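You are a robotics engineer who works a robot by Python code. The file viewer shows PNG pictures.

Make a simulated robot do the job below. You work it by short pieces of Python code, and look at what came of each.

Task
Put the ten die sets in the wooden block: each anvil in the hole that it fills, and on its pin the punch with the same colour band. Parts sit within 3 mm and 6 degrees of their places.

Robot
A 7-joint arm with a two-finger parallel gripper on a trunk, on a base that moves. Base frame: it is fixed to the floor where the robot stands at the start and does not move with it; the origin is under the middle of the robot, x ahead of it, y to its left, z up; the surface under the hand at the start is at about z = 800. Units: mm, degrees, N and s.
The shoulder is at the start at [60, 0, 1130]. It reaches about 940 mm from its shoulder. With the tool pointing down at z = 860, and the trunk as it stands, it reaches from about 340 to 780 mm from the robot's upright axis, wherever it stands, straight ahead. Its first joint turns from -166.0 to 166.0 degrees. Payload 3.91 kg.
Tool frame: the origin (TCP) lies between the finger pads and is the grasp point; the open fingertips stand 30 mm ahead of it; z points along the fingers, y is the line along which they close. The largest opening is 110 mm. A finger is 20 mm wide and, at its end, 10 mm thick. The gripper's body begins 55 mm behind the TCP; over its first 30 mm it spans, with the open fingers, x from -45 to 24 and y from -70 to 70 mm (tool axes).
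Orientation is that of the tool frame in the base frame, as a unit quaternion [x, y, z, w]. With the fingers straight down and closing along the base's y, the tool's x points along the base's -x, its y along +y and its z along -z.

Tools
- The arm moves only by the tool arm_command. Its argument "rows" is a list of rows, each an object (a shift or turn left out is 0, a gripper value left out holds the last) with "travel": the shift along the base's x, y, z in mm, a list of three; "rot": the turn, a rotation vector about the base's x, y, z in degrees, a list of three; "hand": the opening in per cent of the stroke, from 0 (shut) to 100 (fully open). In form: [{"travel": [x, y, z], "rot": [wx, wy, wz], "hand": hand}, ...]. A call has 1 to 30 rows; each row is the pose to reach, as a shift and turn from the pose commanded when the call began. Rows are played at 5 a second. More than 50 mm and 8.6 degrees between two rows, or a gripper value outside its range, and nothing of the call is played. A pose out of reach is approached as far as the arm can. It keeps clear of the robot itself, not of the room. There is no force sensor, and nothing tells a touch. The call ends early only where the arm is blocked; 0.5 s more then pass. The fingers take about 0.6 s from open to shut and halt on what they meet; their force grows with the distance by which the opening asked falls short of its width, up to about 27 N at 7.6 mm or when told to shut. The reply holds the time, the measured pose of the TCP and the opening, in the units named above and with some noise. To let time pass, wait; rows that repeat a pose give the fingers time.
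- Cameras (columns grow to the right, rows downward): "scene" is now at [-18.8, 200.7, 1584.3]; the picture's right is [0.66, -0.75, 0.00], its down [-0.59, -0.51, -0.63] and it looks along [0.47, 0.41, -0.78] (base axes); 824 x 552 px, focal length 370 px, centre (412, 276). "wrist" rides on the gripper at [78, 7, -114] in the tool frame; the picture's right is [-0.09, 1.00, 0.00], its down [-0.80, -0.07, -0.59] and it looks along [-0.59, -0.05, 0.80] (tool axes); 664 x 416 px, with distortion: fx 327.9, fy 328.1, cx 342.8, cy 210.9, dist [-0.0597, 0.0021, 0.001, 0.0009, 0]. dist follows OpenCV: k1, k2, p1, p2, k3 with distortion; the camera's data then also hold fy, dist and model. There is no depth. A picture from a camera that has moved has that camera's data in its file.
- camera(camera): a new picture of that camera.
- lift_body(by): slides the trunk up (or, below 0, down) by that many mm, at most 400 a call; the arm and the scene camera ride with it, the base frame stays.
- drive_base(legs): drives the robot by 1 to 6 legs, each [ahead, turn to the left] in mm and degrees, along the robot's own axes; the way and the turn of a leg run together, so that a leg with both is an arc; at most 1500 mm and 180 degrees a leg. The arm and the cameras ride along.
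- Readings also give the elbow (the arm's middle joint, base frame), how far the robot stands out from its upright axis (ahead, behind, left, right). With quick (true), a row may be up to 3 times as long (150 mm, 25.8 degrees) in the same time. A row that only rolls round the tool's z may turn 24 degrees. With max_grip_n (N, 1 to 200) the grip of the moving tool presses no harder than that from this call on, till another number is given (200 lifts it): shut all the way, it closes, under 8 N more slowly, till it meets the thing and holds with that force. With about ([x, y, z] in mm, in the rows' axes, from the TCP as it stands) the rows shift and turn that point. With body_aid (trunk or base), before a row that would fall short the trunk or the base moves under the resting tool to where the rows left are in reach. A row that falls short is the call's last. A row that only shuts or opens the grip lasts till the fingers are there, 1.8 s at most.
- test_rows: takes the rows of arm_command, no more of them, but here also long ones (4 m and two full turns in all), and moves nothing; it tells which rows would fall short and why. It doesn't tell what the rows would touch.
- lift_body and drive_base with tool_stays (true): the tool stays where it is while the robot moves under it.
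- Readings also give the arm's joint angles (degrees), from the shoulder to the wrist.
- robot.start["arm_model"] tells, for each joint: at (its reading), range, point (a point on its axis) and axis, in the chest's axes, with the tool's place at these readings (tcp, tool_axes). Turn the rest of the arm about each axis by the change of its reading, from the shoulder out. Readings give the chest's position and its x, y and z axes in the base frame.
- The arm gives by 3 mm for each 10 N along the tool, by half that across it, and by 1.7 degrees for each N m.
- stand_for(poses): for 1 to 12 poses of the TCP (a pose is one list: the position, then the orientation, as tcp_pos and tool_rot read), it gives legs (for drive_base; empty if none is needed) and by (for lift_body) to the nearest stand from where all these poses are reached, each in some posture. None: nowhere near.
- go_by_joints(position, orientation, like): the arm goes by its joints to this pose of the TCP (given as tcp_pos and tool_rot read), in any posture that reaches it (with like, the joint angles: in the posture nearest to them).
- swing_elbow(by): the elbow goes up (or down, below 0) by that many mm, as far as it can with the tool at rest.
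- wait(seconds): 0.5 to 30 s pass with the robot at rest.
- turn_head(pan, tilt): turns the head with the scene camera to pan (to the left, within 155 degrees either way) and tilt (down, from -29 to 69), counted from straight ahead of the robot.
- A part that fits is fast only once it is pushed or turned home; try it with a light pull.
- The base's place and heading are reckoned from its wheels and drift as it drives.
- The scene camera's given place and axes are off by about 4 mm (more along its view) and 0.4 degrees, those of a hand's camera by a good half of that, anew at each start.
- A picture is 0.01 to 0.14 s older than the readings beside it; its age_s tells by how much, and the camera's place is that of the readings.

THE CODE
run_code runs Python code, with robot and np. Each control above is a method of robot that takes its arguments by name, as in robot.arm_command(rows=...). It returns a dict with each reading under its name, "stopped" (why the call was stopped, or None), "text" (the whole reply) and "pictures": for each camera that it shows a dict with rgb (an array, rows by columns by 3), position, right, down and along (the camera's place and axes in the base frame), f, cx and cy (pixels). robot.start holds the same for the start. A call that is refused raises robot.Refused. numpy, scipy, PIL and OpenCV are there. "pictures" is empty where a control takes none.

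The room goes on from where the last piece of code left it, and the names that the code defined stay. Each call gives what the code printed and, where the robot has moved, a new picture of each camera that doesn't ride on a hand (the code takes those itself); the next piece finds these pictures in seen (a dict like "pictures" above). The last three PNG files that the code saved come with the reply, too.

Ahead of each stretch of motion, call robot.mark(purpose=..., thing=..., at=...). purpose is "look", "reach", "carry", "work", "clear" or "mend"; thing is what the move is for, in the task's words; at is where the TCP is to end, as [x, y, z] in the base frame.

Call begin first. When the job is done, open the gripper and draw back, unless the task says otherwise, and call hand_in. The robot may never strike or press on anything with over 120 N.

Request:
begin()

```text
The code runs in /workdir/runs/start0.
clock: 0.0
tcp_pos: [278.9, 296.3, 1055.6]
tool_rot: [0.0, 1.0, 0.0, 0.0]
finger_gap: 110.0
joint angles: [-27.9, 11.8, 28.1, 127.8, -8.3, 42.0, 61.7]
elbow: [148.8, 65.5, 1493.9]
trunk travel left (down, up): [-575.0, 35.0]
robot x, y, heading: [1.5, -1.9, 0.0]
stands out: [334.0, 250.0, 366.0, 258.0]
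chest position: [1.9, -0.4, 1130.3]
chest axes: [[1.0, 0.0, 0.0], [0.0, 1.0, -0.0002], [0.0, 0.0002, 1.0]]
head pan, tilt: [41.2, 51.3]
at 0 s; pictures: scene
```

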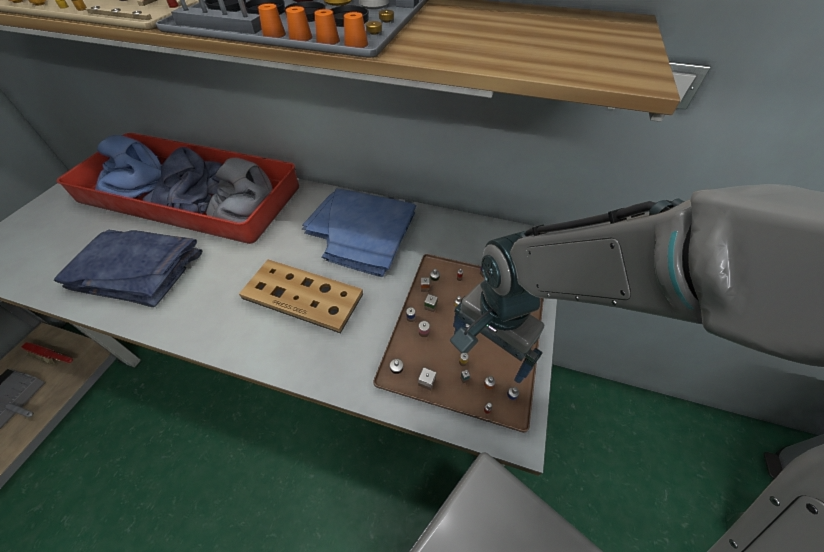

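```python
import pprint
from PIL import Image
s=robot.start
for k,v in s.items():
    if k not in('pictures',): print(k, v)
for k,p in s['pictures'].items():
    print(k,{a:b for a,b in p.items() if a!='rgb'})
r=robot.camera(camera='wrist')
print(r['text'])
w=r['pictures']['wrist']
print({a:b for a,b in w.items() if a!='rgb'})
Image.fromarray(w['rgb']).resize((1328,832),Image.LANCZOS).save('w.png')
sc=s['pictures']['scene']['rgb']
Image.fromarray(sc[230:450,220:580]).resize((1440,880),Image.LANCZOS).save('s.png')
```

```text
stopped None
text clock: 0.0
tcp_pos: [278.9, 296.3, 1055.6]
tool_rot: [0.0, 1.0, 0.0, 0.0]
finger_gap: 110.0
joint angles: [-27.9, 11.8, 28.1, 127.8, -8.3, 42.0, 61.7]
elbow: [148.8, 65.5, 1493.9]
trunk travel left (down, up): [-575.0, 35.0]
robot x, y, heading: [1.5, -1.9, 0.0]
stands out: [334.0, 250.0, 366.0, 258.0]
chest position: [1.9, -0.4, 1130.3]
chest axes: [[1.0, 0.0, 0.0], [0.0, 1.0, -0.0002], [0.0, 0.0002, 1.0]]
head pan, tilt: [41.2, 51.3]
clock 0.0
tcp_pos [278.9, 296.3, 1055.6]
tool_rot [0.0, 1.0, 0.0, 0.0]
finger_gap 110.0
joint angles [-27.9, 11.8, 28.1, 127.8, -8.3, 42.0, 61.7]
elbow [148.8, 65.5, 1493.9]
trunk travel left (down, up) [-575.0, 35.0]
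robot x, y, heading [1.5, -1.9, 0.0]
stands out [334.0, 250.0, 366.0, 258.0]
chest position [1.9, -0.4, 1130.3]
chest axes [[1.0, 0.0, 0.0], [0.0, 1.0, -0.0002], [0.0, 0.0002, 1.0]]
head pan, tilt [41.2, 51.3]
arm_model {'at': [-27.93, 11.85, 28.12, 127.79, -8.31, 42.03, 61.74], 'range': [[-164.0, 164.0], [-84.0, 118.0], [-147.0, 147.0], [2.0, 147.0], [-164.0, 164.0], [-115.0, 115.0], [-172.0, 172.0]], 'point': [[60.0, -0.2, -159.9], [60.0, -0.2, 0.1], [80.7, 10.8, 111.6], [149.4, 67.3, 365.1], [202.9, 155.3, 307.0], [278.3, 295.6, 130.2], [278.3, 295.6, 60.2]], 'axis': [[0.0, 0.0002, -1.0], [-0.4684, 0.8835, 0.0001], [0.1814, 0.096, 0.9787], [-0.8207, 0.5631, 0.0968], [0.3171, 0.5898, -0.7427], [-0.8808, 0.4735, 0.0001], [0.0, 0.0002, -1.0]], 'slides': [False, False, False, False, False, False, False], 'tcp': [278.3, 295.7, -74.8], 'tool_axes': [[-1.0, 0.0, 0.0], [0.0, 1.0, 0.0002], [0.0, 0.0002, -1.0]]}
scene {'position': array([ -18.8,  200.7, 1584.3]), 'right': array([ 6.587e-01, -7.524e-01,  1.000e-04]), 'down': array([-0.587 , -0.514 , -0.6254]), 'along': array([ 0.4706,  0.4119, -0.7803]), 'f': 370.5, 'cx': 412.0, 'cy': 276.0, 'age_s': 0.08}
wrist {'position': array([ 200.9,  302.7, 1170.2]), 'right': array([ 0.0876,  0.9961, -0.001 ]), 'down': array([ 0.8007, -0.0699,  0.595 ]), 'along': array([ 0.5926, -0.0529, -0.8037]), 'f': 327.9, 'cx': 342.8, 'cy': 210.9, 'fy': 328.1, 'dist': array([-0.0597,  0.0021,  0.001 ,  0.0009,  0.    ]), 'model': 'radial', 'age_s': 0.08}
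taken
{'position': array([ 200.9,  302.7, 1170.2]), 'right': array([ 0.0876,  0.9961, -0.001 ]), 'down': array([ 0.8007, -0.0699,  0.595 ]), 'along': array([ 0.5926, -0.0529, -0.8037]), 'f': 327.9, 'cx': 342.8, 'cy': 210.9, 'fy': 328.1, 'dist': array([-0.0597,  0.0021,  0.001 ,  0.0009,  0.    ]), 'model': 'radial', 'age_s': 0.08}
at 0 s; pictures: w.png, s.png
```

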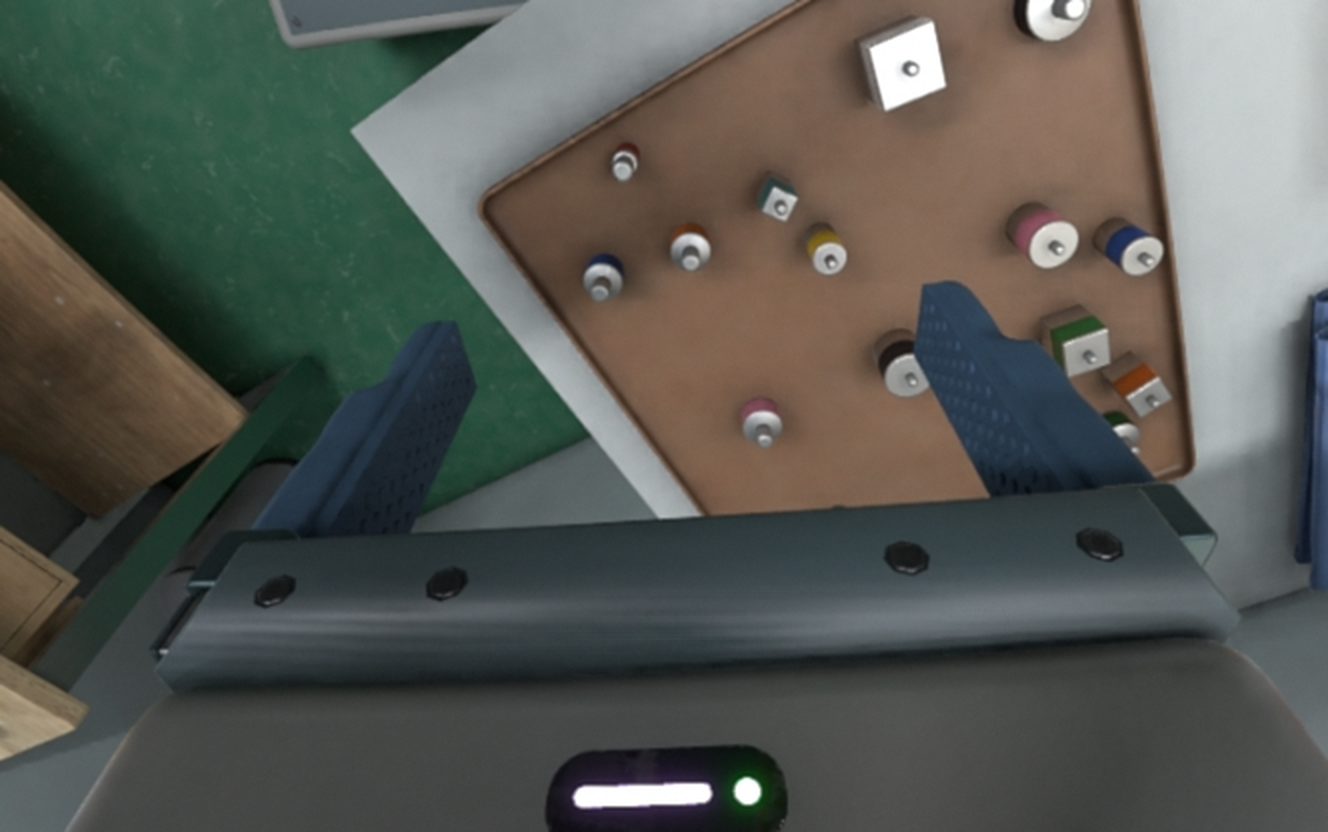

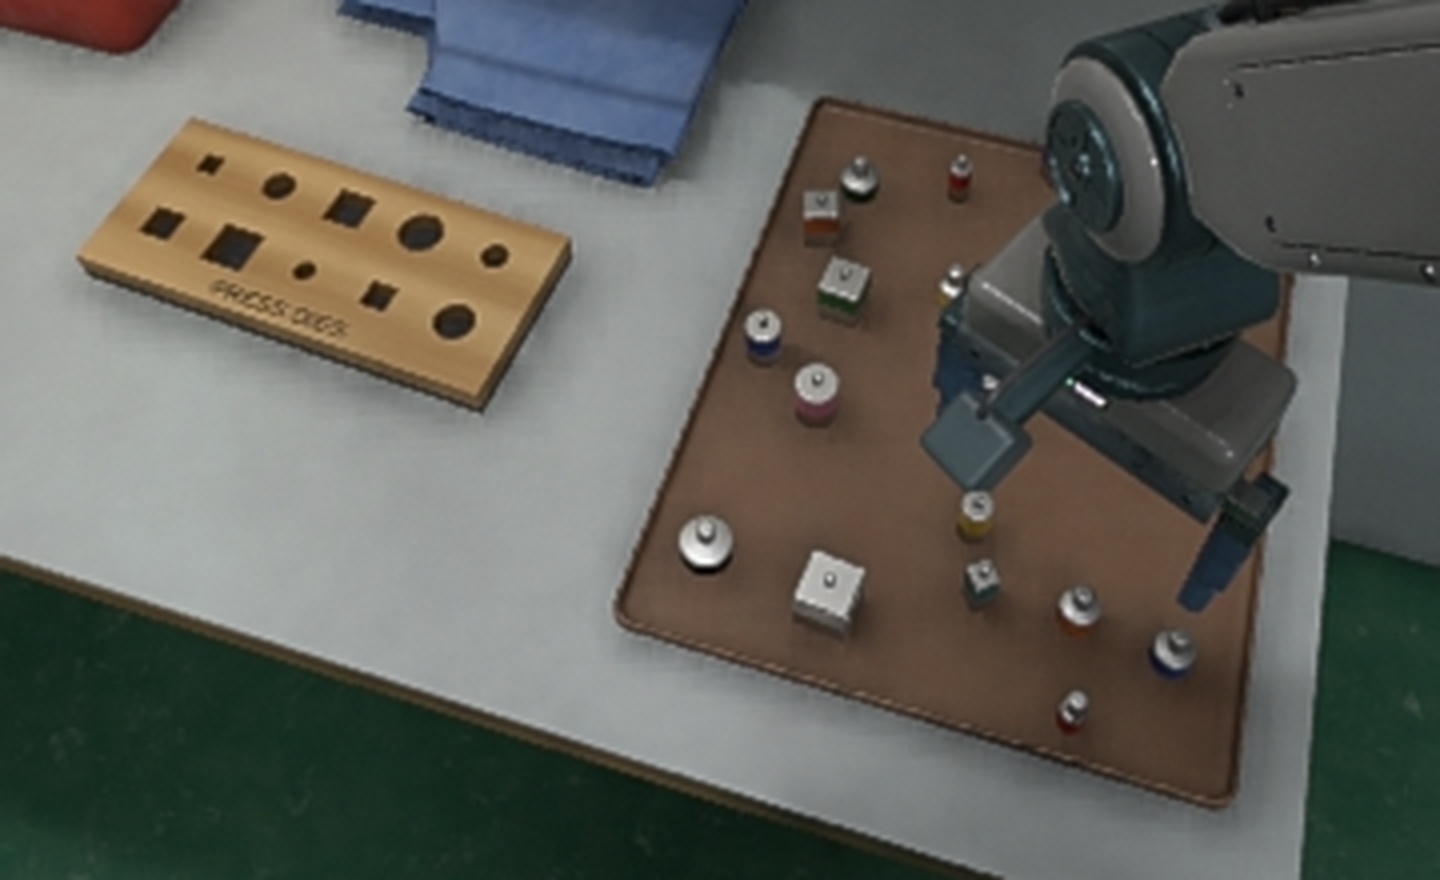

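```python
import cv2, pickle, time
from scipy.spatial.transform import Rotation as Rot
np.set_printoptions(precision=2,suppress=True,linewidth=160)
def camK(p):
    return np.array([[p['f'],0,p['cx']],[0,p.get('fy',p['f']),p['cy']],[0,0,1.]]), np.array(p.get('dist',np.zeros(5)),float)
def camR(p):
    R=np.array([p['right'],p['down'],p['along']],float).T
    u,_,vt=np.linalg.svd(R); return u@vt
def ray(p,uv):
    K,d=camK(p)
    uv=np.array(uv,float).reshape(-1,1,2)
    n=cv2.undistortPointsIter(uv,K,d,None,None,(3,50,1e-9)).reshape(-1,2)
    v=np.c_[n,np.ones(len(n))]@camR(p).T
    return v/np.linalg.norm(v,axis=1,keepdims=True)
def onz(p,uv,z):
    v=ray(p,uv); o=np.array(p['position'],float)
    t=(z-o[2])/v[:,2]
    return np.squeeze(o+v*t[:,None])
def proj(p,X):
    K,d=camK(p)
    X=np.array(X,float).reshape(-1,3)
    c=(X-np.array(p['position']))@camR(p)
    x=c[:,0]/c[:,2];y=c[:,1]/c[:,2];r2=x*x+y*y
    k=1+d[0]*r2+d[1]*r2*r2+d[4]*r2**3
    xd=x*k+2*d[2]*x*y+d[3]*(r2+2*x*x); yd=y*k+d[2]*(r2+2*y*y)+2*d[3]*x*y
    return np.squeeze(np.c_[K[0,0]*xd+K[0,2],K[1,1]*yd+K[1,2]])
def tri(ps,uvs):
    A=np.zeros((3,3));b=np.zeros(3)
    for p,uv in zip(ps,uvs):
        v=ray(p,uv)[0];M=np.eye(3)-np.outer(v,v);A+=M;b+=M@np.array(p['position'])
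    X=np.linalg.solve(A,b)
    return X,[np.linalg.norm(np.cross(X-p['position'],ray(p,uv)[0])) for p,uv in zip(ps,uvs)]
S0=s['pictures']['scene'];W0=w
def sp(x,y): return (220+(x+.5)/4-.5,230+(y+.5)/4-.5)
def wp(x,y): return ((x+.5)/2-.5,(y+.5)/2-.5)
pairs={'white pin':((829,578),(911,68)),'teal pin':((984,567),(782,208)),'yel pin':((979,502),(831,261)),'pinkpin':((817,378),(1057,247)),'bluepin':((763,320),(1146,259)),'greenpin':((845,271),(1091,357)),'orpin':((821,199),(1153,402)),
'redpunch':((1078,699),(623,170)),'orp':((1084,594),(692,259)),'bluep':((1178,639),(600,291)),'blackp':((707,526),(1071,8)),'traycorner':((1225,803),(481,210))}
for k,(a,b) in pairs.items():
    print(k,*tri([S0,W0],[sp(*a),wp(*b)]))
print(tri([S0,W0],[(543,471),wp(352,130)]))
for k,uv in {'bl':(80,258),'tl':(193,119),'tr':(571,240),'br':(481,399)}.items(): print(k,onz(S0,sp(*uv),825))
print(onz(S0,[(543,471),(0,298),(557,225),(60,178)],800))
```

```text
white pin [253.5  399.21 832.86] [np.float64(3.378071784208043), np.float64(3.3780717842080605)]
teal pin [334.58 347.27 781.01] [np.float64(1.105840080585216), np.float64(1.1058400805851565)]
yel pin [422.3  399.91 663.13] [np.float64(2.0228984432614165), np.float64(2.0228984432614956)]
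pinkpin [325.47 465.18 877.9 ] [np.float64(3.3192051630715924), np.float64(3.3192051630715365)]
bluepin [337.05 514.96 872.63] [np.float64(3.1350649997672604), np.float64(3.135064999767405)]
greenpin [385.99 495.3  884.62] [np.float64(1.5461879056439662), np.float64(1.5461879056439154)]
orpin [419.48 540.85 881.98] [np.float64(1.9226559658325737), np.float64(1.92265596583261)]
redpunch [295.26 260.34 810.87] [np.float64(0.43826615324814094), np.float64(0.4382661532481284)]
orp [356.85 292.56 789.35] [np.float64(1.2795114938449819), np.float64(1.2795114938450252)]
bluep [359.15 237.78 814.62] [np.float64(3.2853110944068593), np.float64(3.2853110944067367)]
blackp [230.51 465.05 842.72] [np.float64(3.3835492453564524), np.float64(3.3835492453564777)]
traycorner [310.83 173.96 793.6 ] [np.float64(4.013201041298875), np.float64(4.01320104129889)]
(array([263.26, 111.54, 791.94]), [np.float64(0.27855896349703213), np.float64(0.2785589634970572)])
bl [108.01 890.6  825.  ]
tl [224.17 935.16 825.  ]
tr [322.24 667.43 825.  ]
br [206.1 623.2 825. ]
[[ 260.12  112.57  800.  ]
 [-303.47 1369.24  800.  ]
 [ 895.5   413.34  800.  ]
 [ -18.7  1811.11  800.  ]]
at 0 s; pictures: none, as the robot has not moved
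```

```python
robot.mark(purpose='look',thing='floor beside the table',at=[278.9,296.3,1055.6])
r=robot.turn_head(pan=110,tilt=65)
print(r['text'])
q=[0,1,0,0]
u=np.array([.912,.409]);v=np.array([-.409,.912])
def uv2(a,b,z): return [*(a*u+b*v),z]
poses=[uv2(380,50,840)+q,uv2(720,80,840)+q,uv2(720,300,840)+q,uv2(380,300,840)+q,uv2(480,750,860)+q,uv2(560,750,860)+q,uv2(480,500,860)+q]
print(robot.stand_for(poses=poses))
print(onz(W0,[wp(290,45),wp(520,8)],200),onz(W0,[wp(290,45),wp(520,8)],300))
```

```text
clock: 1.8
tcp_pos: [278.9, 296.3, 1055.6]
tool_rot: [0.0, 1.0, 0.0, 0.0]
finger_gap: 110.0
joint angles: [-27.9, 11.8, 28.1, 127.8, -8.3, 42.0, 61.7]
elbow: [148.8, 65.5, 1493.9]
trunk travel left (down, up): [-575.0, 35.0]
robot x, y, heading: [1.5, -1.9, 0.0]
stands out: [334.0, 250.0, 366.0, 258.0]
chest position: [1.9, -0.4, 1130.3]
chest axes: [[1.0, 0.0, 0.0], [0.0, 1.0, -0.0002], [0.0, 0.0002, 1.0]]
head pan, tilt: [110.1, 65.0]
{'stopped': None, 'text': 'legs: [[0.0, 80.5], [456.2, 0.0], [0.0, -65.5]]\nby: -400.0', 'legs': [[0.0, 80.5], [456.2, 0.0], [0.0, -65.5]], 'by': -400.0, 'pictures': {}}
[[ 245.41 -233.69  200.  ]
 [ 239.77   84.34  200.  ]] [[ 240.82 -178.4   300.  ]
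 [ 235.77  106.85  300.  ]]
at 2 s; pictures: scene
```

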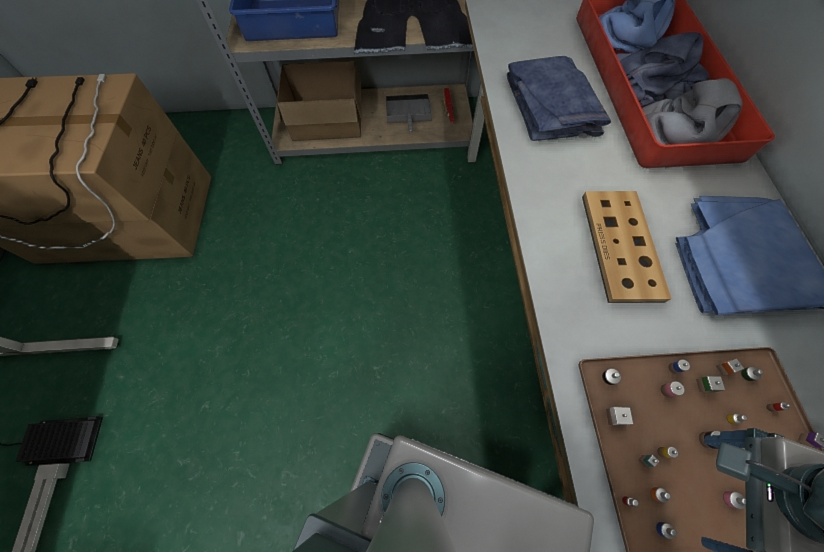

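```python
S1=seen['scene']
print({a:b for a,b in S1.items() if a!='rgb'})
def UV(X): X=np.array(X).reshape(-1,3); return np.squeeze(np.c_[X[:,:2]@u,X[:,:2]@v,X[:,2]])
print('leg foot',UV(onz(S1,(472,162),0)),'edge',UV(onz(S1,[(467,10),(578,500)],800)))
print('leg foot S0',UV(onz(S0,(135,364),0)))
print('table left end',UV(onz(S0,[(0,222),(60,181)],800)))
for z in (850,900,950,970):print('plate',z,onz(S1,[(593,513),(398,436)],z).ravel())
# shelf
o=S0['position']
for uv in [(657,12),(445,0)]:
    d=ray(S0,uv)[0];t=(990-o[:2]@u)/(d[:2]@u);print('shelf back',UV(o+t*d))
d=ray(S0,(657,14))[0];t=(990-o[:2]@u)/(d[:2]@u);zs=(o+t*d)[2]
print(UV(onz(S0,[(677,97),(380,62),(0,12)],zs)))
Image.fromarray(S1['rgb'][340:552,570:824]).resize((1270,1060),Image.LANCZOS).save('s.png')
Image.fromarray(S1['rgb'][180:315,570:690]).resize((960,1080),Image.LANCZOS).save('b.png')
print(UV(onz(S1,[(612,376),(620,415),(675,388),(683,365),(714,383),(734,365),(754,373),(782,406),(738,418),(815,438),(712,438),(670,452),(652,460),(661,494),(631,501),(667,529),(735,498)],825)))
print(UV(onz(S1,[(584,192),(637,191),(671,299),(609,299)],825)))
```

```text
{'position': array([ -97.5,  207.8, 1567.8]), 'right': array([ 0.94,  0.34, -0.  ]), 'down': array([ 0.31, -0.85, -0.42]), 'along': array([-0.15,  0.4 , -0.91]), 'f': 370.5, 'cx': 412.0, 'cy': 276.0, 'age_s': 0.088}
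leg foot [ 423.47 1619.6     0.  ] edge [[ 282.41 1579.88  800.  ]
 [ 285.28  125.99  800.  ]]
leg foot S0 [ 408.62 1629.02    0.  ]
table left end [[ 497.93 1646.28  800.  ]
 [ 710.67 1645.05  800.  ]]
plate 850 [ 215.13  220.21  850.   -128.12  218.86  850.  ]
plate 900 [ 193.36  219.34  900.   -125.99  218.09  900.  ]
plate 950 [ 171.58  218.48  950.   -123.85  217.32  950.  ]
plate 970 [ 162.87  218.13  970.   -123.    217.01  970.  ]
shelf back [ 990.     -9.13 1350.31]
shelf back [ 990.    401.3  1337.68]
[[ 643.91   -2.59 1347.23]
 [ 632.39  415.78 1347.23]
 [ 633.71 1188.4  1347.23]]
[[397.07 330.8  825.  ]
 [390.56 259.15 825.  ]
 [512.02 299.71 825.  ]
 [544.29 341.74 825.  ]
 [591.31 303.47 825.  ]
 [645.43 334.48 825.  ]
 [677.88 316.47 825.  ]
 [702.52 252.89 825.  ]
 [609.69 238.14 825.  ]
 [735.5  194.65 825.  ]
 [546.84 208.18 825.  ]
 [461.43 191.02 825.  ]
 [424.46 180.66 825.  ]
 [421.82 127.87 825.  ]
 [366.55 121.36 825.  ]
 [413.81  77.5  825.  ]
 [547.23 112.88 825.  ]]
[[461.47 773.32 825.  ]
 [593.2  766.94 825.  ]
 [572.07 480.85 825.  ]
 [439.17 490.38 825.  ]]
at 2 s; pictures: s.png, b.png
```

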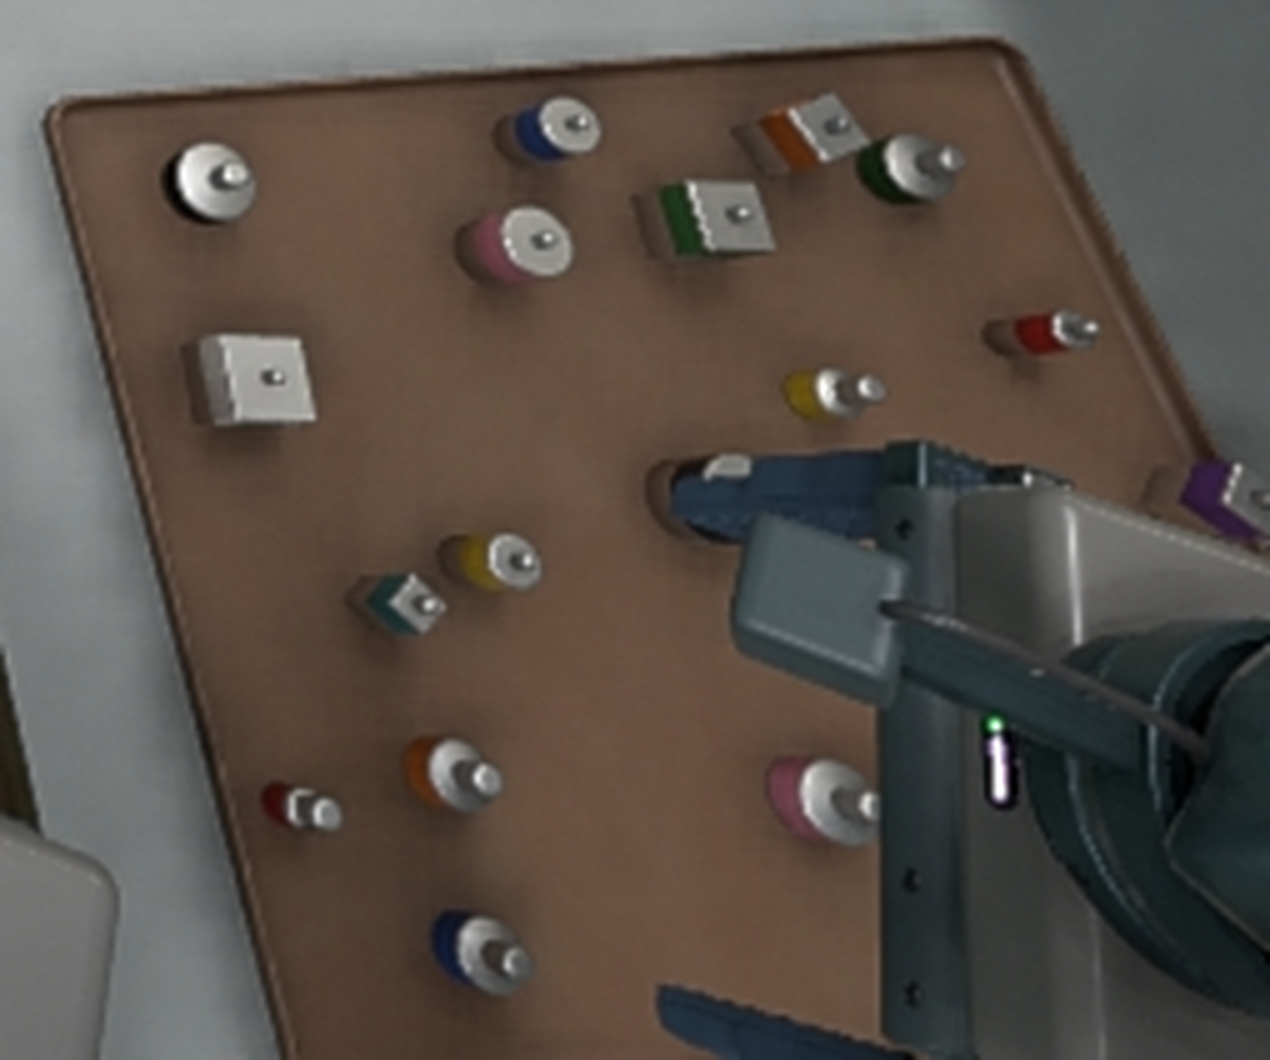

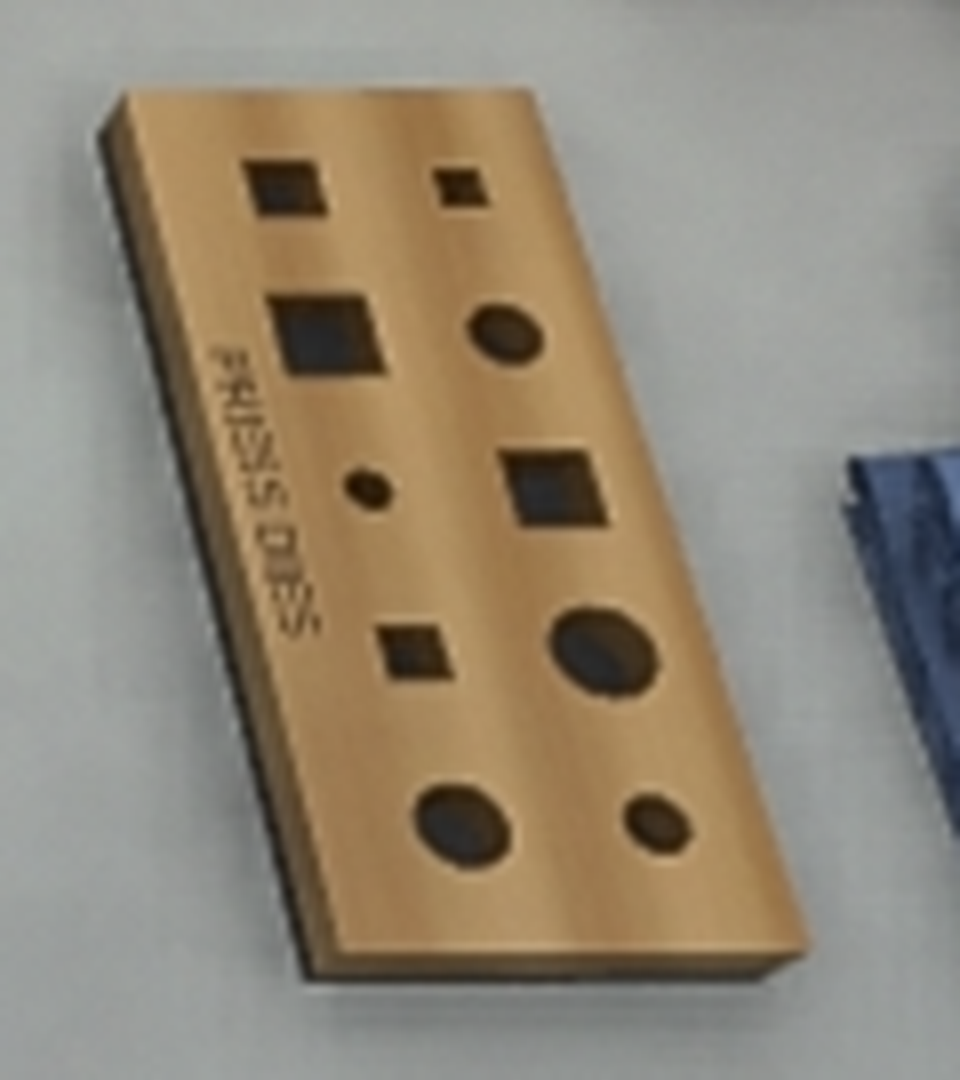

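```python
print(tri([S0,S1],[(484,454),(592,513)]))
def sim(legs,pts,pose=(1.5,-1.9,0)):
    x,y,h=pose;h=np.radians(h);mx=[]
    for d,t in legs:
        m=-1e9
        for i in range(100):
            h+=np.radians(t)/200;x+=d/100*np.cos(h);y+=d/100*np.sin(h);h+=np.radians(t)/200
            R=np.array([[np.cos(h),-np.sin(h)],[np.sin(h),np.cos(h)]])
            m=max(m,((np.array(pts)@R.T+[x,y])@u).max())
        mx.append(m)
    return UV([x,y,0]),np.degrees(h),mx
legs=[[-150,-66],[-350,0],[180,90]]
print(sim(legs,[(215,220),(215,-220),(-130,220),(-130,-220)]))
print(sim(legs,[(250,258),(250,-258),(-250,258),(-250,-258)]))
```

```text
(array([160.46, 214.46, 972.49]), [np.float64(3.1571884150687892), np.float64(3.1571884150689007)])
(array([ 38.87, 351.75,   0.  ]), np.float64(23.999999999999883), [np.float64(286.56571723208265), np.float64(144.8819308653799), np.float64(278.5072096569172)])
(array([ 38.87, 351.75,   0.  ]), np.float64(23.999999999999883), [np.float64(334.4735016124615), np.float64(183.18681599500908), np.float64(327.24649609895283)])
at 2 s; pictures: none, as the robot has not moved
```

```python
robot.mark(purpose='reach',thing='die sets and wooden block',at=[26,708,1055])
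r=robot.drive_base(legs=legs)
print(r['text'])
r=robot.turn_head(pan=-15,tilt=55)
print(r['text'])
S2=robot.camera(camera='scene')['pictures']['scene']
W1=robot.camera(camera='wrist')['pictures']['wrist']
Image.fromarray(W1['rgb']).resize((1328,832),Image.LANCZOS).save('w.png')
```

```text
clock: 10.8
tcp_pos: [43.1, 718.6, 1056.0]
tool_rot: [-0.187, 0.982, 0.0, -0.001]
finger_gap: 110.0
joint angles: [-28.0, 11.9, 28.1, 127.8, -8.4, 42.0, 61.8]
elbow: [5.9, 458.7, 1497.2]
trunk travel left (down, up): [-575.0, 35.0]
robot x, y, heading: [-108.3, 340.9, 21.6]
stands out: [334.0, 255.0, 366.0, 258.0]
chest position: [-107.0, 340.7, 1128.9]
chest axes: [[0.9296, 0.3687, -0.0001], [-0.3687, 0.9296, -0.0001], [0.0, 0.0001, 1.0]]
head pan, tilt: [110.1, 65.0]
clock: 13.2
tcp_pos: [43.1, 718.6, 1056.1]
tool_rot: [-0.187, 0.982, 0.0, -0.001]
finger_gap: 110.0
joint angles: [-28.0, 11.9, 28.1, 127.8, -8.3, 42.0, 61.8]
elbow: [5.9, 458.7, 1497.2]
trunk travel left (down, up): [-575.0, 35.0]
robot x, y, heading: [-108.3, 340.9, 21.6]
stands out: [334.0, 255.0, 366.0, 258.0]
chest position: [-107.1, 340.8, 1128.9]
chest axes: [[0.9296, 0.3686, 0.0], [-0.3686, 0.9296, -0.0002], [0.0, 0.0002, 1.0]]
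head pan, tilt: [-15.0, 55.1]
at 13 s; pictures: scene, w.png
```

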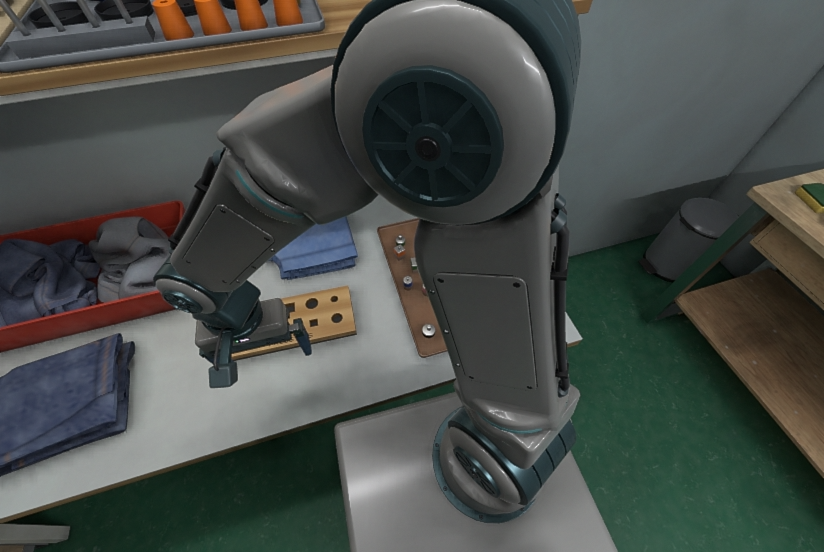

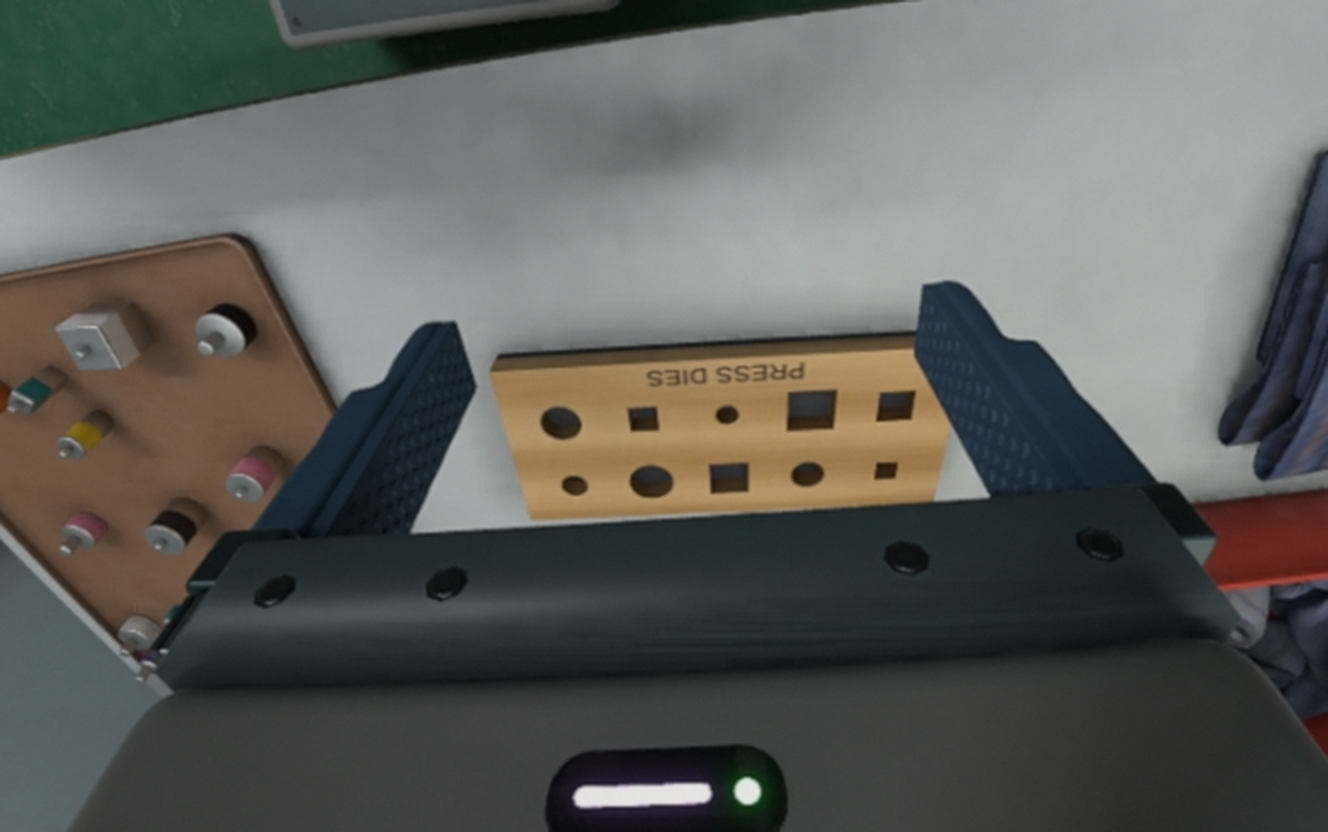

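```python
LOG=[]
def snap(n=4,tag=''):
    rs=[robot.camera(camera='wrist') for i in range(n)]
    ps=[r['pictures']['wrist'] for r in rs]
    p=dict(ps[-1])
    p['rgb']=np.mean([q['rgb'].astype(np.float32) for q in ps],0)
    for k in('position','right','down','along'): p[k]=np.mean([q[k] for q in ps],0)
    p['tag']=tag;p['raw']=[{k:q[k] for k in('position','right','down','along')} for q in ps]
    p['keys']=rs[-1]
    LOG.append(p);return p
def save(img,name,scale=2,box=None):
    a=np.clip(img,0,255).astype(np.uint8)
    if box: a=a[box[1]:box[3],box[0]:box[2]]
    Image.fromarray(a).resize((int(a.shape[1]*scale),int(a.shape[0]*scale)),Image.BICUBIC).save(name)
P1=snap(6,'block from start')
print(P1['keys'].keys(),P1['keys']['text'])
np.set_printoptions(precision=4)
for q in P1['raw']: print(q)
np.set_printoptions(precision=2)
save(P1['rgb'],'b.png',6,(235,155,485,270))
print(np.std(P1['rgb']-W1['rgb']))
holes_px=[(560,423),(643,419),(727,414),(812,410),(896,406),(574,486),(651,481),(729,477),(807,474),(886,470)]
H=onz(P1,[wp(*a) for a in holes_px],822);print(H,UV(H))
```

```text
dict_keys(['stopped', 'text', 'taken', 'pictures']) taken
{'position': array([ -31.9,  697.1, 1168.2]), 'right': array([-0.2836,  0.9589,  0.0009]), 'down': array([0.7707, 0.2273, 0.5952]), 'along': array([ 0.5706,  0.1694, -0.8036])}
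{'position': array([ -31.9,  697.1, 1168.2]), 'right': array([-0.2836,  0.9589,  0.0009]), 'down': array([0.7707, 0.2273, 0.5952]), 'along': array([ 0.5706,  0.1694, -0.8036])}
{'position': array([ -31.9,  697.1, 1168.2]), 'right': array([-0.2836,  0.9589,  0.0009]), 'down': array([0.7707, 0.2273, 0.5952]), 'along': array([ 0.5706,  0.1694, -0.8036])}
{'position': array([ -31.9,  697.1, 1168.2]), 'right': array([-0.2836,  0.9589,  0.0009]), 'down': array([0.7707, 0.2273, 0.5952]), 'along': array([ 0.5706,  0.1694, -0.8036])}
{'position': array([ -31.9,  697.1, 1168.2]), 'right': array([-0.2836,  0.9589,  0.0009]), 'down': array([0.7707, 0.2273, 0.5952]), 'along': array([ 0.5706,  0.1694, -0.8036])}
{'position': array([ -31.9,  697.1, 1168.2]), 'right': array([-0.2836,  0.9589,  0.0009]), 'down': array([0.7707, 0.2273, 0.5952]), 'along': array([ 0.5706,  0.1694, -0.8036])}
5.158821
[[237.97 690.54 822.  ]
 [219.33 742.27 822.  ]
 [199.94 793.73 822.  ]
 [181.26 845.68 822.  ]
 [162.73 896.95 822.  ]
 [290.32 709.73 822.  ]
 [270.19 760.97 822.  ]
 [251.12 812.44 822.  ]
 [233.1  863.91 822.  ]
 [214.11 915.7  822.  ]] [[499.46 532.45 822.  ]
 [503.62 587.25 822.  ]
 [506.99 642.11 822.  ]
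 [511.19 697.12 822.  ]
 [515.27 751.46 822.  ]
 [555.05 528.54 822.  ]
 [557.65 583.5  822.  ]
 [561.3  638.23 822.  ]
 [565.93 692.55 822.  ]
 [569.79 747.54 822.  ]]
at 13 s; pictures: b.png
```

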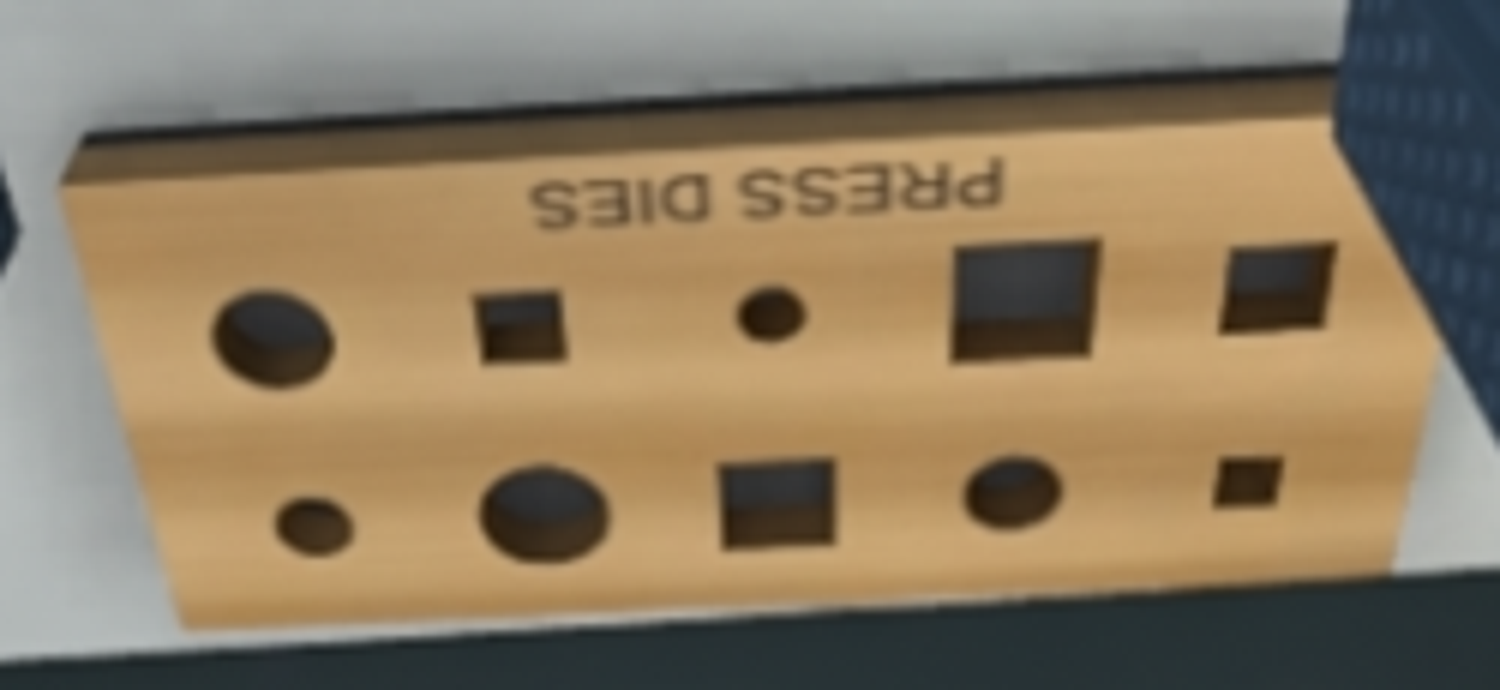

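```python
R0=np.diag([-1.,1,-1])
def Rz(a): return Rot.from_euler('z',a,degrees=True).as_matrix()
def Ryaw(a): return Rz(a)@R0
def yaw_of(R): M=R@R0.T; return np.degrees(np.arctan2(M[1,0]-M[0,1],M[0,0]+M[1,1]))
# nominal hand-eye from the start data
Rtc0=R0.T@camR(W0); ttc0=R0.T@(np.array(W0['position'])-np.array(s['tcp_pos']))
print(Rtc0,ttc0)
def toolpose(p):
    R=camR(p)@Rtc0.T; return np.array(p['position'])-R@ttc0,R
t,R=toolpose(P1);print(t,yaw_of(R),Rot.from_matrix(R@Ryaw(yaw_of(R)).T).as_rotvec(degrees=True))
CMD={'p':t.copy(),'R':R.copy(),'hand':100.}
LAST={}
def mkrows(wps,vmax=48,wmax=8.3,ease=True):
    # wps: list of (pos, yaw or R, gap_mm or None[, step]); straight pieces, sampled as one flowing path
    p0,Rs,h0=CMD['p'].copy(),CMD['R'].copy(),CMD['hand']
    rows=[];pa,Ra,ha=p0,Rs,h0
    for wpt in wps:
        pb=np.array(wpt[0],float);Rb=Ryaw(wpt[1]) if np.isscalar(wpt[1]) else wpt[1]
        hb=ha if wpt[2] is None else wpt[2]/1.1
        st=wpt[3] if len(wpt)>3 else vmax
        rv=Rot.from_matrix(Rb@Ra.T).as_rotvec(degrees=True)
        n=max(1,int(np.ceil(np.linalg.norm(pb-pa)/st-1e-9)),int(np.ceil(np.linalg.norm(rv)/wmax)))
        for i in range(1,n+1):
            f=i/n;Ri=Rot.from_rotvec(rv*f,degrees=True).as_matrix()@Ra
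            rows.append({'travel':[float(x) for x in pa+(pb-pa)*f-p0],'rot':[float(x) for x in Rot.from_matrix(Ri@Rs.T).as_rotvec(degrees=True)],'hand':float(np.clip(ha+(hb-ha)*f,0,100))})
        pa,Ra,ha=pb,Rb,hb
    return rows,pa,Ra,ha
def go(wps,quiet=False,**kw):
    rows,pa,Ra,ha=mkrows(wps)
    r=robot.arm_command(rows=rows,**kw)
    CMD.update(p=pa,R=Ra,hand=ha);LAST['r']=r
    Rm=Rot.from_quat(r['tool_rot']).as_matrix()
    if not quiet or r['stopped']:
        print('t',r['clock'],'n',len(rows),'tcp',r['tcp_pos'],'err',np.array(r['tcp_pos'])-pa,'rot err',Rot.from_matrix(Rm@Ra.T).as_rotvec(degrees=True),'gap',r['finger_gap'],'stopped',r['stopped'],'J',r['joint angles'],'elbow',r['elbow'])
    if r['stopped']: print(r['text'])
    return r
print(UV(onz(P1,[wp(88,350),wp(218,335),wp(165,540),wp(247,485),wp(70,447)],830)))
a=robot.camera(camera='wrist')['pictures']['wrist']['rgb'].astype(float);b=robot.camera(camera='wrist')['pictures']['wrist']['rgb'].astype(float)
print('noise',np.std(a-b))
robot.mark(purpose='reach',thing='black anvil',at=uv2(570,230,860))
r=go([(uv2(440,300,1030),21.6,70)])
P2=snap(6,'tray A')
save(P2['rgb'],'w.png')
```

```text
[[-0.09 -0.8  -0.59]
 [ 1.   -0.07 -0.05]
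 [ 0.   -0.59  0.8 ]] [  78.     6.4 -114.6]
[  42.99  719.94 1053.62] 21.49959628467204 [0.11 0.01 0.  ]
[[397.78 252.48 830.  ]
 [401.21 344.81 830.  ]
 [562.06 198.74 830.  ]
 [516.92 298.17 830.  ]
 [466.88 184.18 830.  ]]
noise 2.1489838327717576
t 16.1 n 8 tcp [277.0, 453.6, 1031.8] err [-1.58  0.04  1.8 ] rot err [-0.07 -0.25  0.41] gap 70.1 stopped None J [11.3, 10.2, 5.7, 133.8, -1.8, 36.0, -4.5] elbow [49.6, 383.7, 1498.5]
at 16 s; pictures: scene, w.png
```

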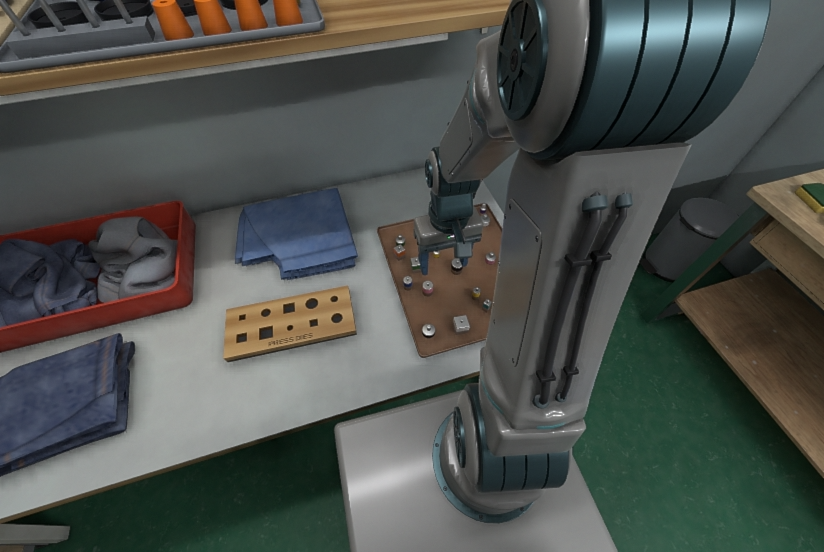

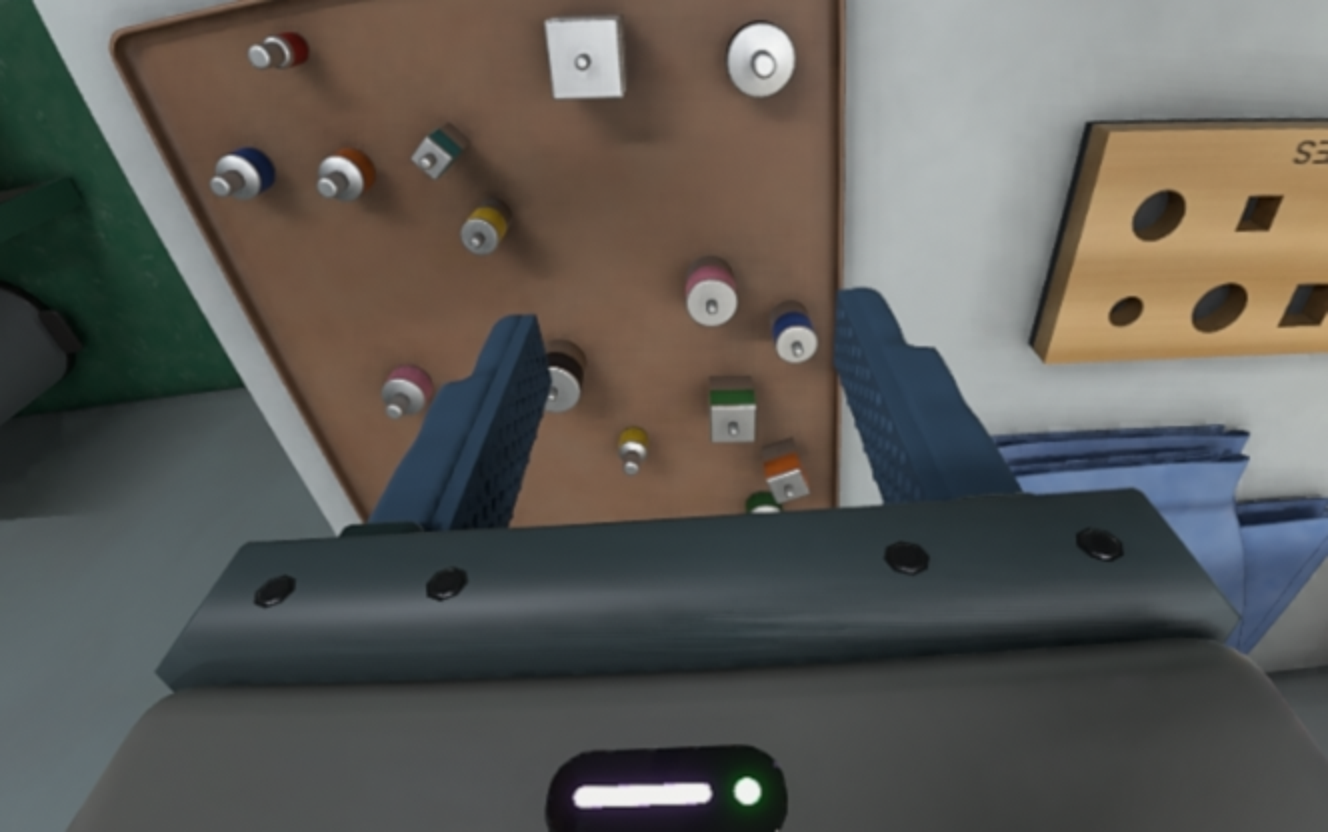

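```python
for P in (W1,P1,P2):
    t,R=toolpose(P);print(t,yaw_of(R),Rot.from_matrix(R@Ryaw(yaw_of(R)).T).as_rotvec(degrees=True))
print(LAST['r']['text'])
P2b=snap(1);LOG.pop()
t,R=toolpose(P2b);print(t,yaw_of(R),Rot.from_matrix(R@Ryaw(yaw_of(R)).T).as_rotvec(degrees=True), np.std(P2b['rgb']-P2['rgb']))
for k,(a,b) in {'h0':((560,423),(1159,215)),'h1':((643,419),(1260,213)),'h5':((574,486),(1126,311)),'h6':((651,481),(1220,307)),'whitepin':((80,353),(583,62)),'blackpunch':((205,349),(764,64)),'pinkpin':((241,493),(712,309)),'yelpin':((63,451),(476,241))}.items():
    print(k,*tri([P1,P2],[wp(*a),wp(*b)]))
```

```text
[  42.99  719.94 1053.62] 21.499596284672045 [0.11 0.01 0.  ]
[  42.99  719.94 1053.62] 21.49959628467204 [0.11 0.01 0.  ]
[ 276.95  455.1  1030.5 ] 21.939752440660147 [-0.01 -0.    0.  ]
clock: 16.1
tcp_pos: [277.0, 453.6, 1031.8]
tool_rot: [-0.191, 0.982, -0.001, 0.002]
finger_gap: 70.1
joint angles: [11.3, 10.2, 5.7, 133.8, -1.8, 36.0, -4.5]
elbow: [49.6, 383.7, 1498.5]
joints allow a turn about the tool's z of: [240.0, -230.0]
trunk travel left (down, up): [-575.0, 35.0]
robot x, y, heading: [-108.3, 340.9, 21.6]
stands out: [448.0, 255.0, 258.0, 258.0]
chest position: [-107.1, 340.8, 1128.9]
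chest axes: [[0.9296, 0.3686, 0.0], [-0.3686, 0.9296, -0.0002], [0.0, 0.0002, 1.0]]
head pan, tilt: [-15.0, 55.1]
[ 276.95  455.1  1030.5 ] 21.939752440660154 [-0.01 -0.   -0.  ] 1.180049
h0 [233.76 690.45 826.93] [np.float64(0.34214555720692613), np.float64(0.34214555720695955)]
h1 [215.15 741.36 827.17] [np.float64(0.40331302786310935), np.float64(0.4033130278630409)]
h5 [284.48 709.21 827.49] [np.float64(0.6135512408793029), np.float64(0.613551240879075)]
h6 [265.23 759.8  827.24] [np.float64(0.34077160170127346), np.float64(0.3407716017009172)]
whitepin [250.52 401.76 845.43] [np.float64(0.42160799631380297), np.float64(0.42160799631377666)]
blackpunch [231.13 474.73 837.95] [np.float64(0.4420455084734923), np.float64(0.442045508473635)]
pinkpin [342.89 487.97 844.55] [np.float64(0.18924248527969684), np.float64(0.18924248527973078)]
yelpin [340.38 368.29 844.82] [np.float64(0.9035892784499844), np.float64(0.903589278450161)]
at 16 s; pictures: none, as the robot has not moved
```

```python
b=onz(P2,wp(551,393),845);print(b,UV(b))
r=go([([b[0]-8,b[1],945],3,58),([b[0],b[1],918],0,56,15)])
P3=snap(6,'black hover')
t,R=toolpose(P3);print(t,yaw_of(R),Rot.from_matrix(R@Ryaw(yaw_of(R)).T).as_rotvec(degrees=True))
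save(P3['rgb'],'w.png')
save(P3['rgb'],'z.png',7,(250,70,430,220))
```

```text
[417.35 418.89 845.  ] [551.95 211.33 845.  ]
t 17.9 n 6 tcp [417.5, 418.7, 917.9] err [ 0.15 -0.19 -0.1 ] rot err [-0.23 -0.23  0.11] gap 56.6 stopped None J [13.8, 37.8, -1.3, 112.1, 1.3, 30.0, 5.7] elbow [208.7, 399.3, 1406.7]
[419.1  418.65 917.46] -0.016500356580057312 [-0.16 -0.25  0.  ]
at 18 s; pictures: scene, w.png, z.png
```

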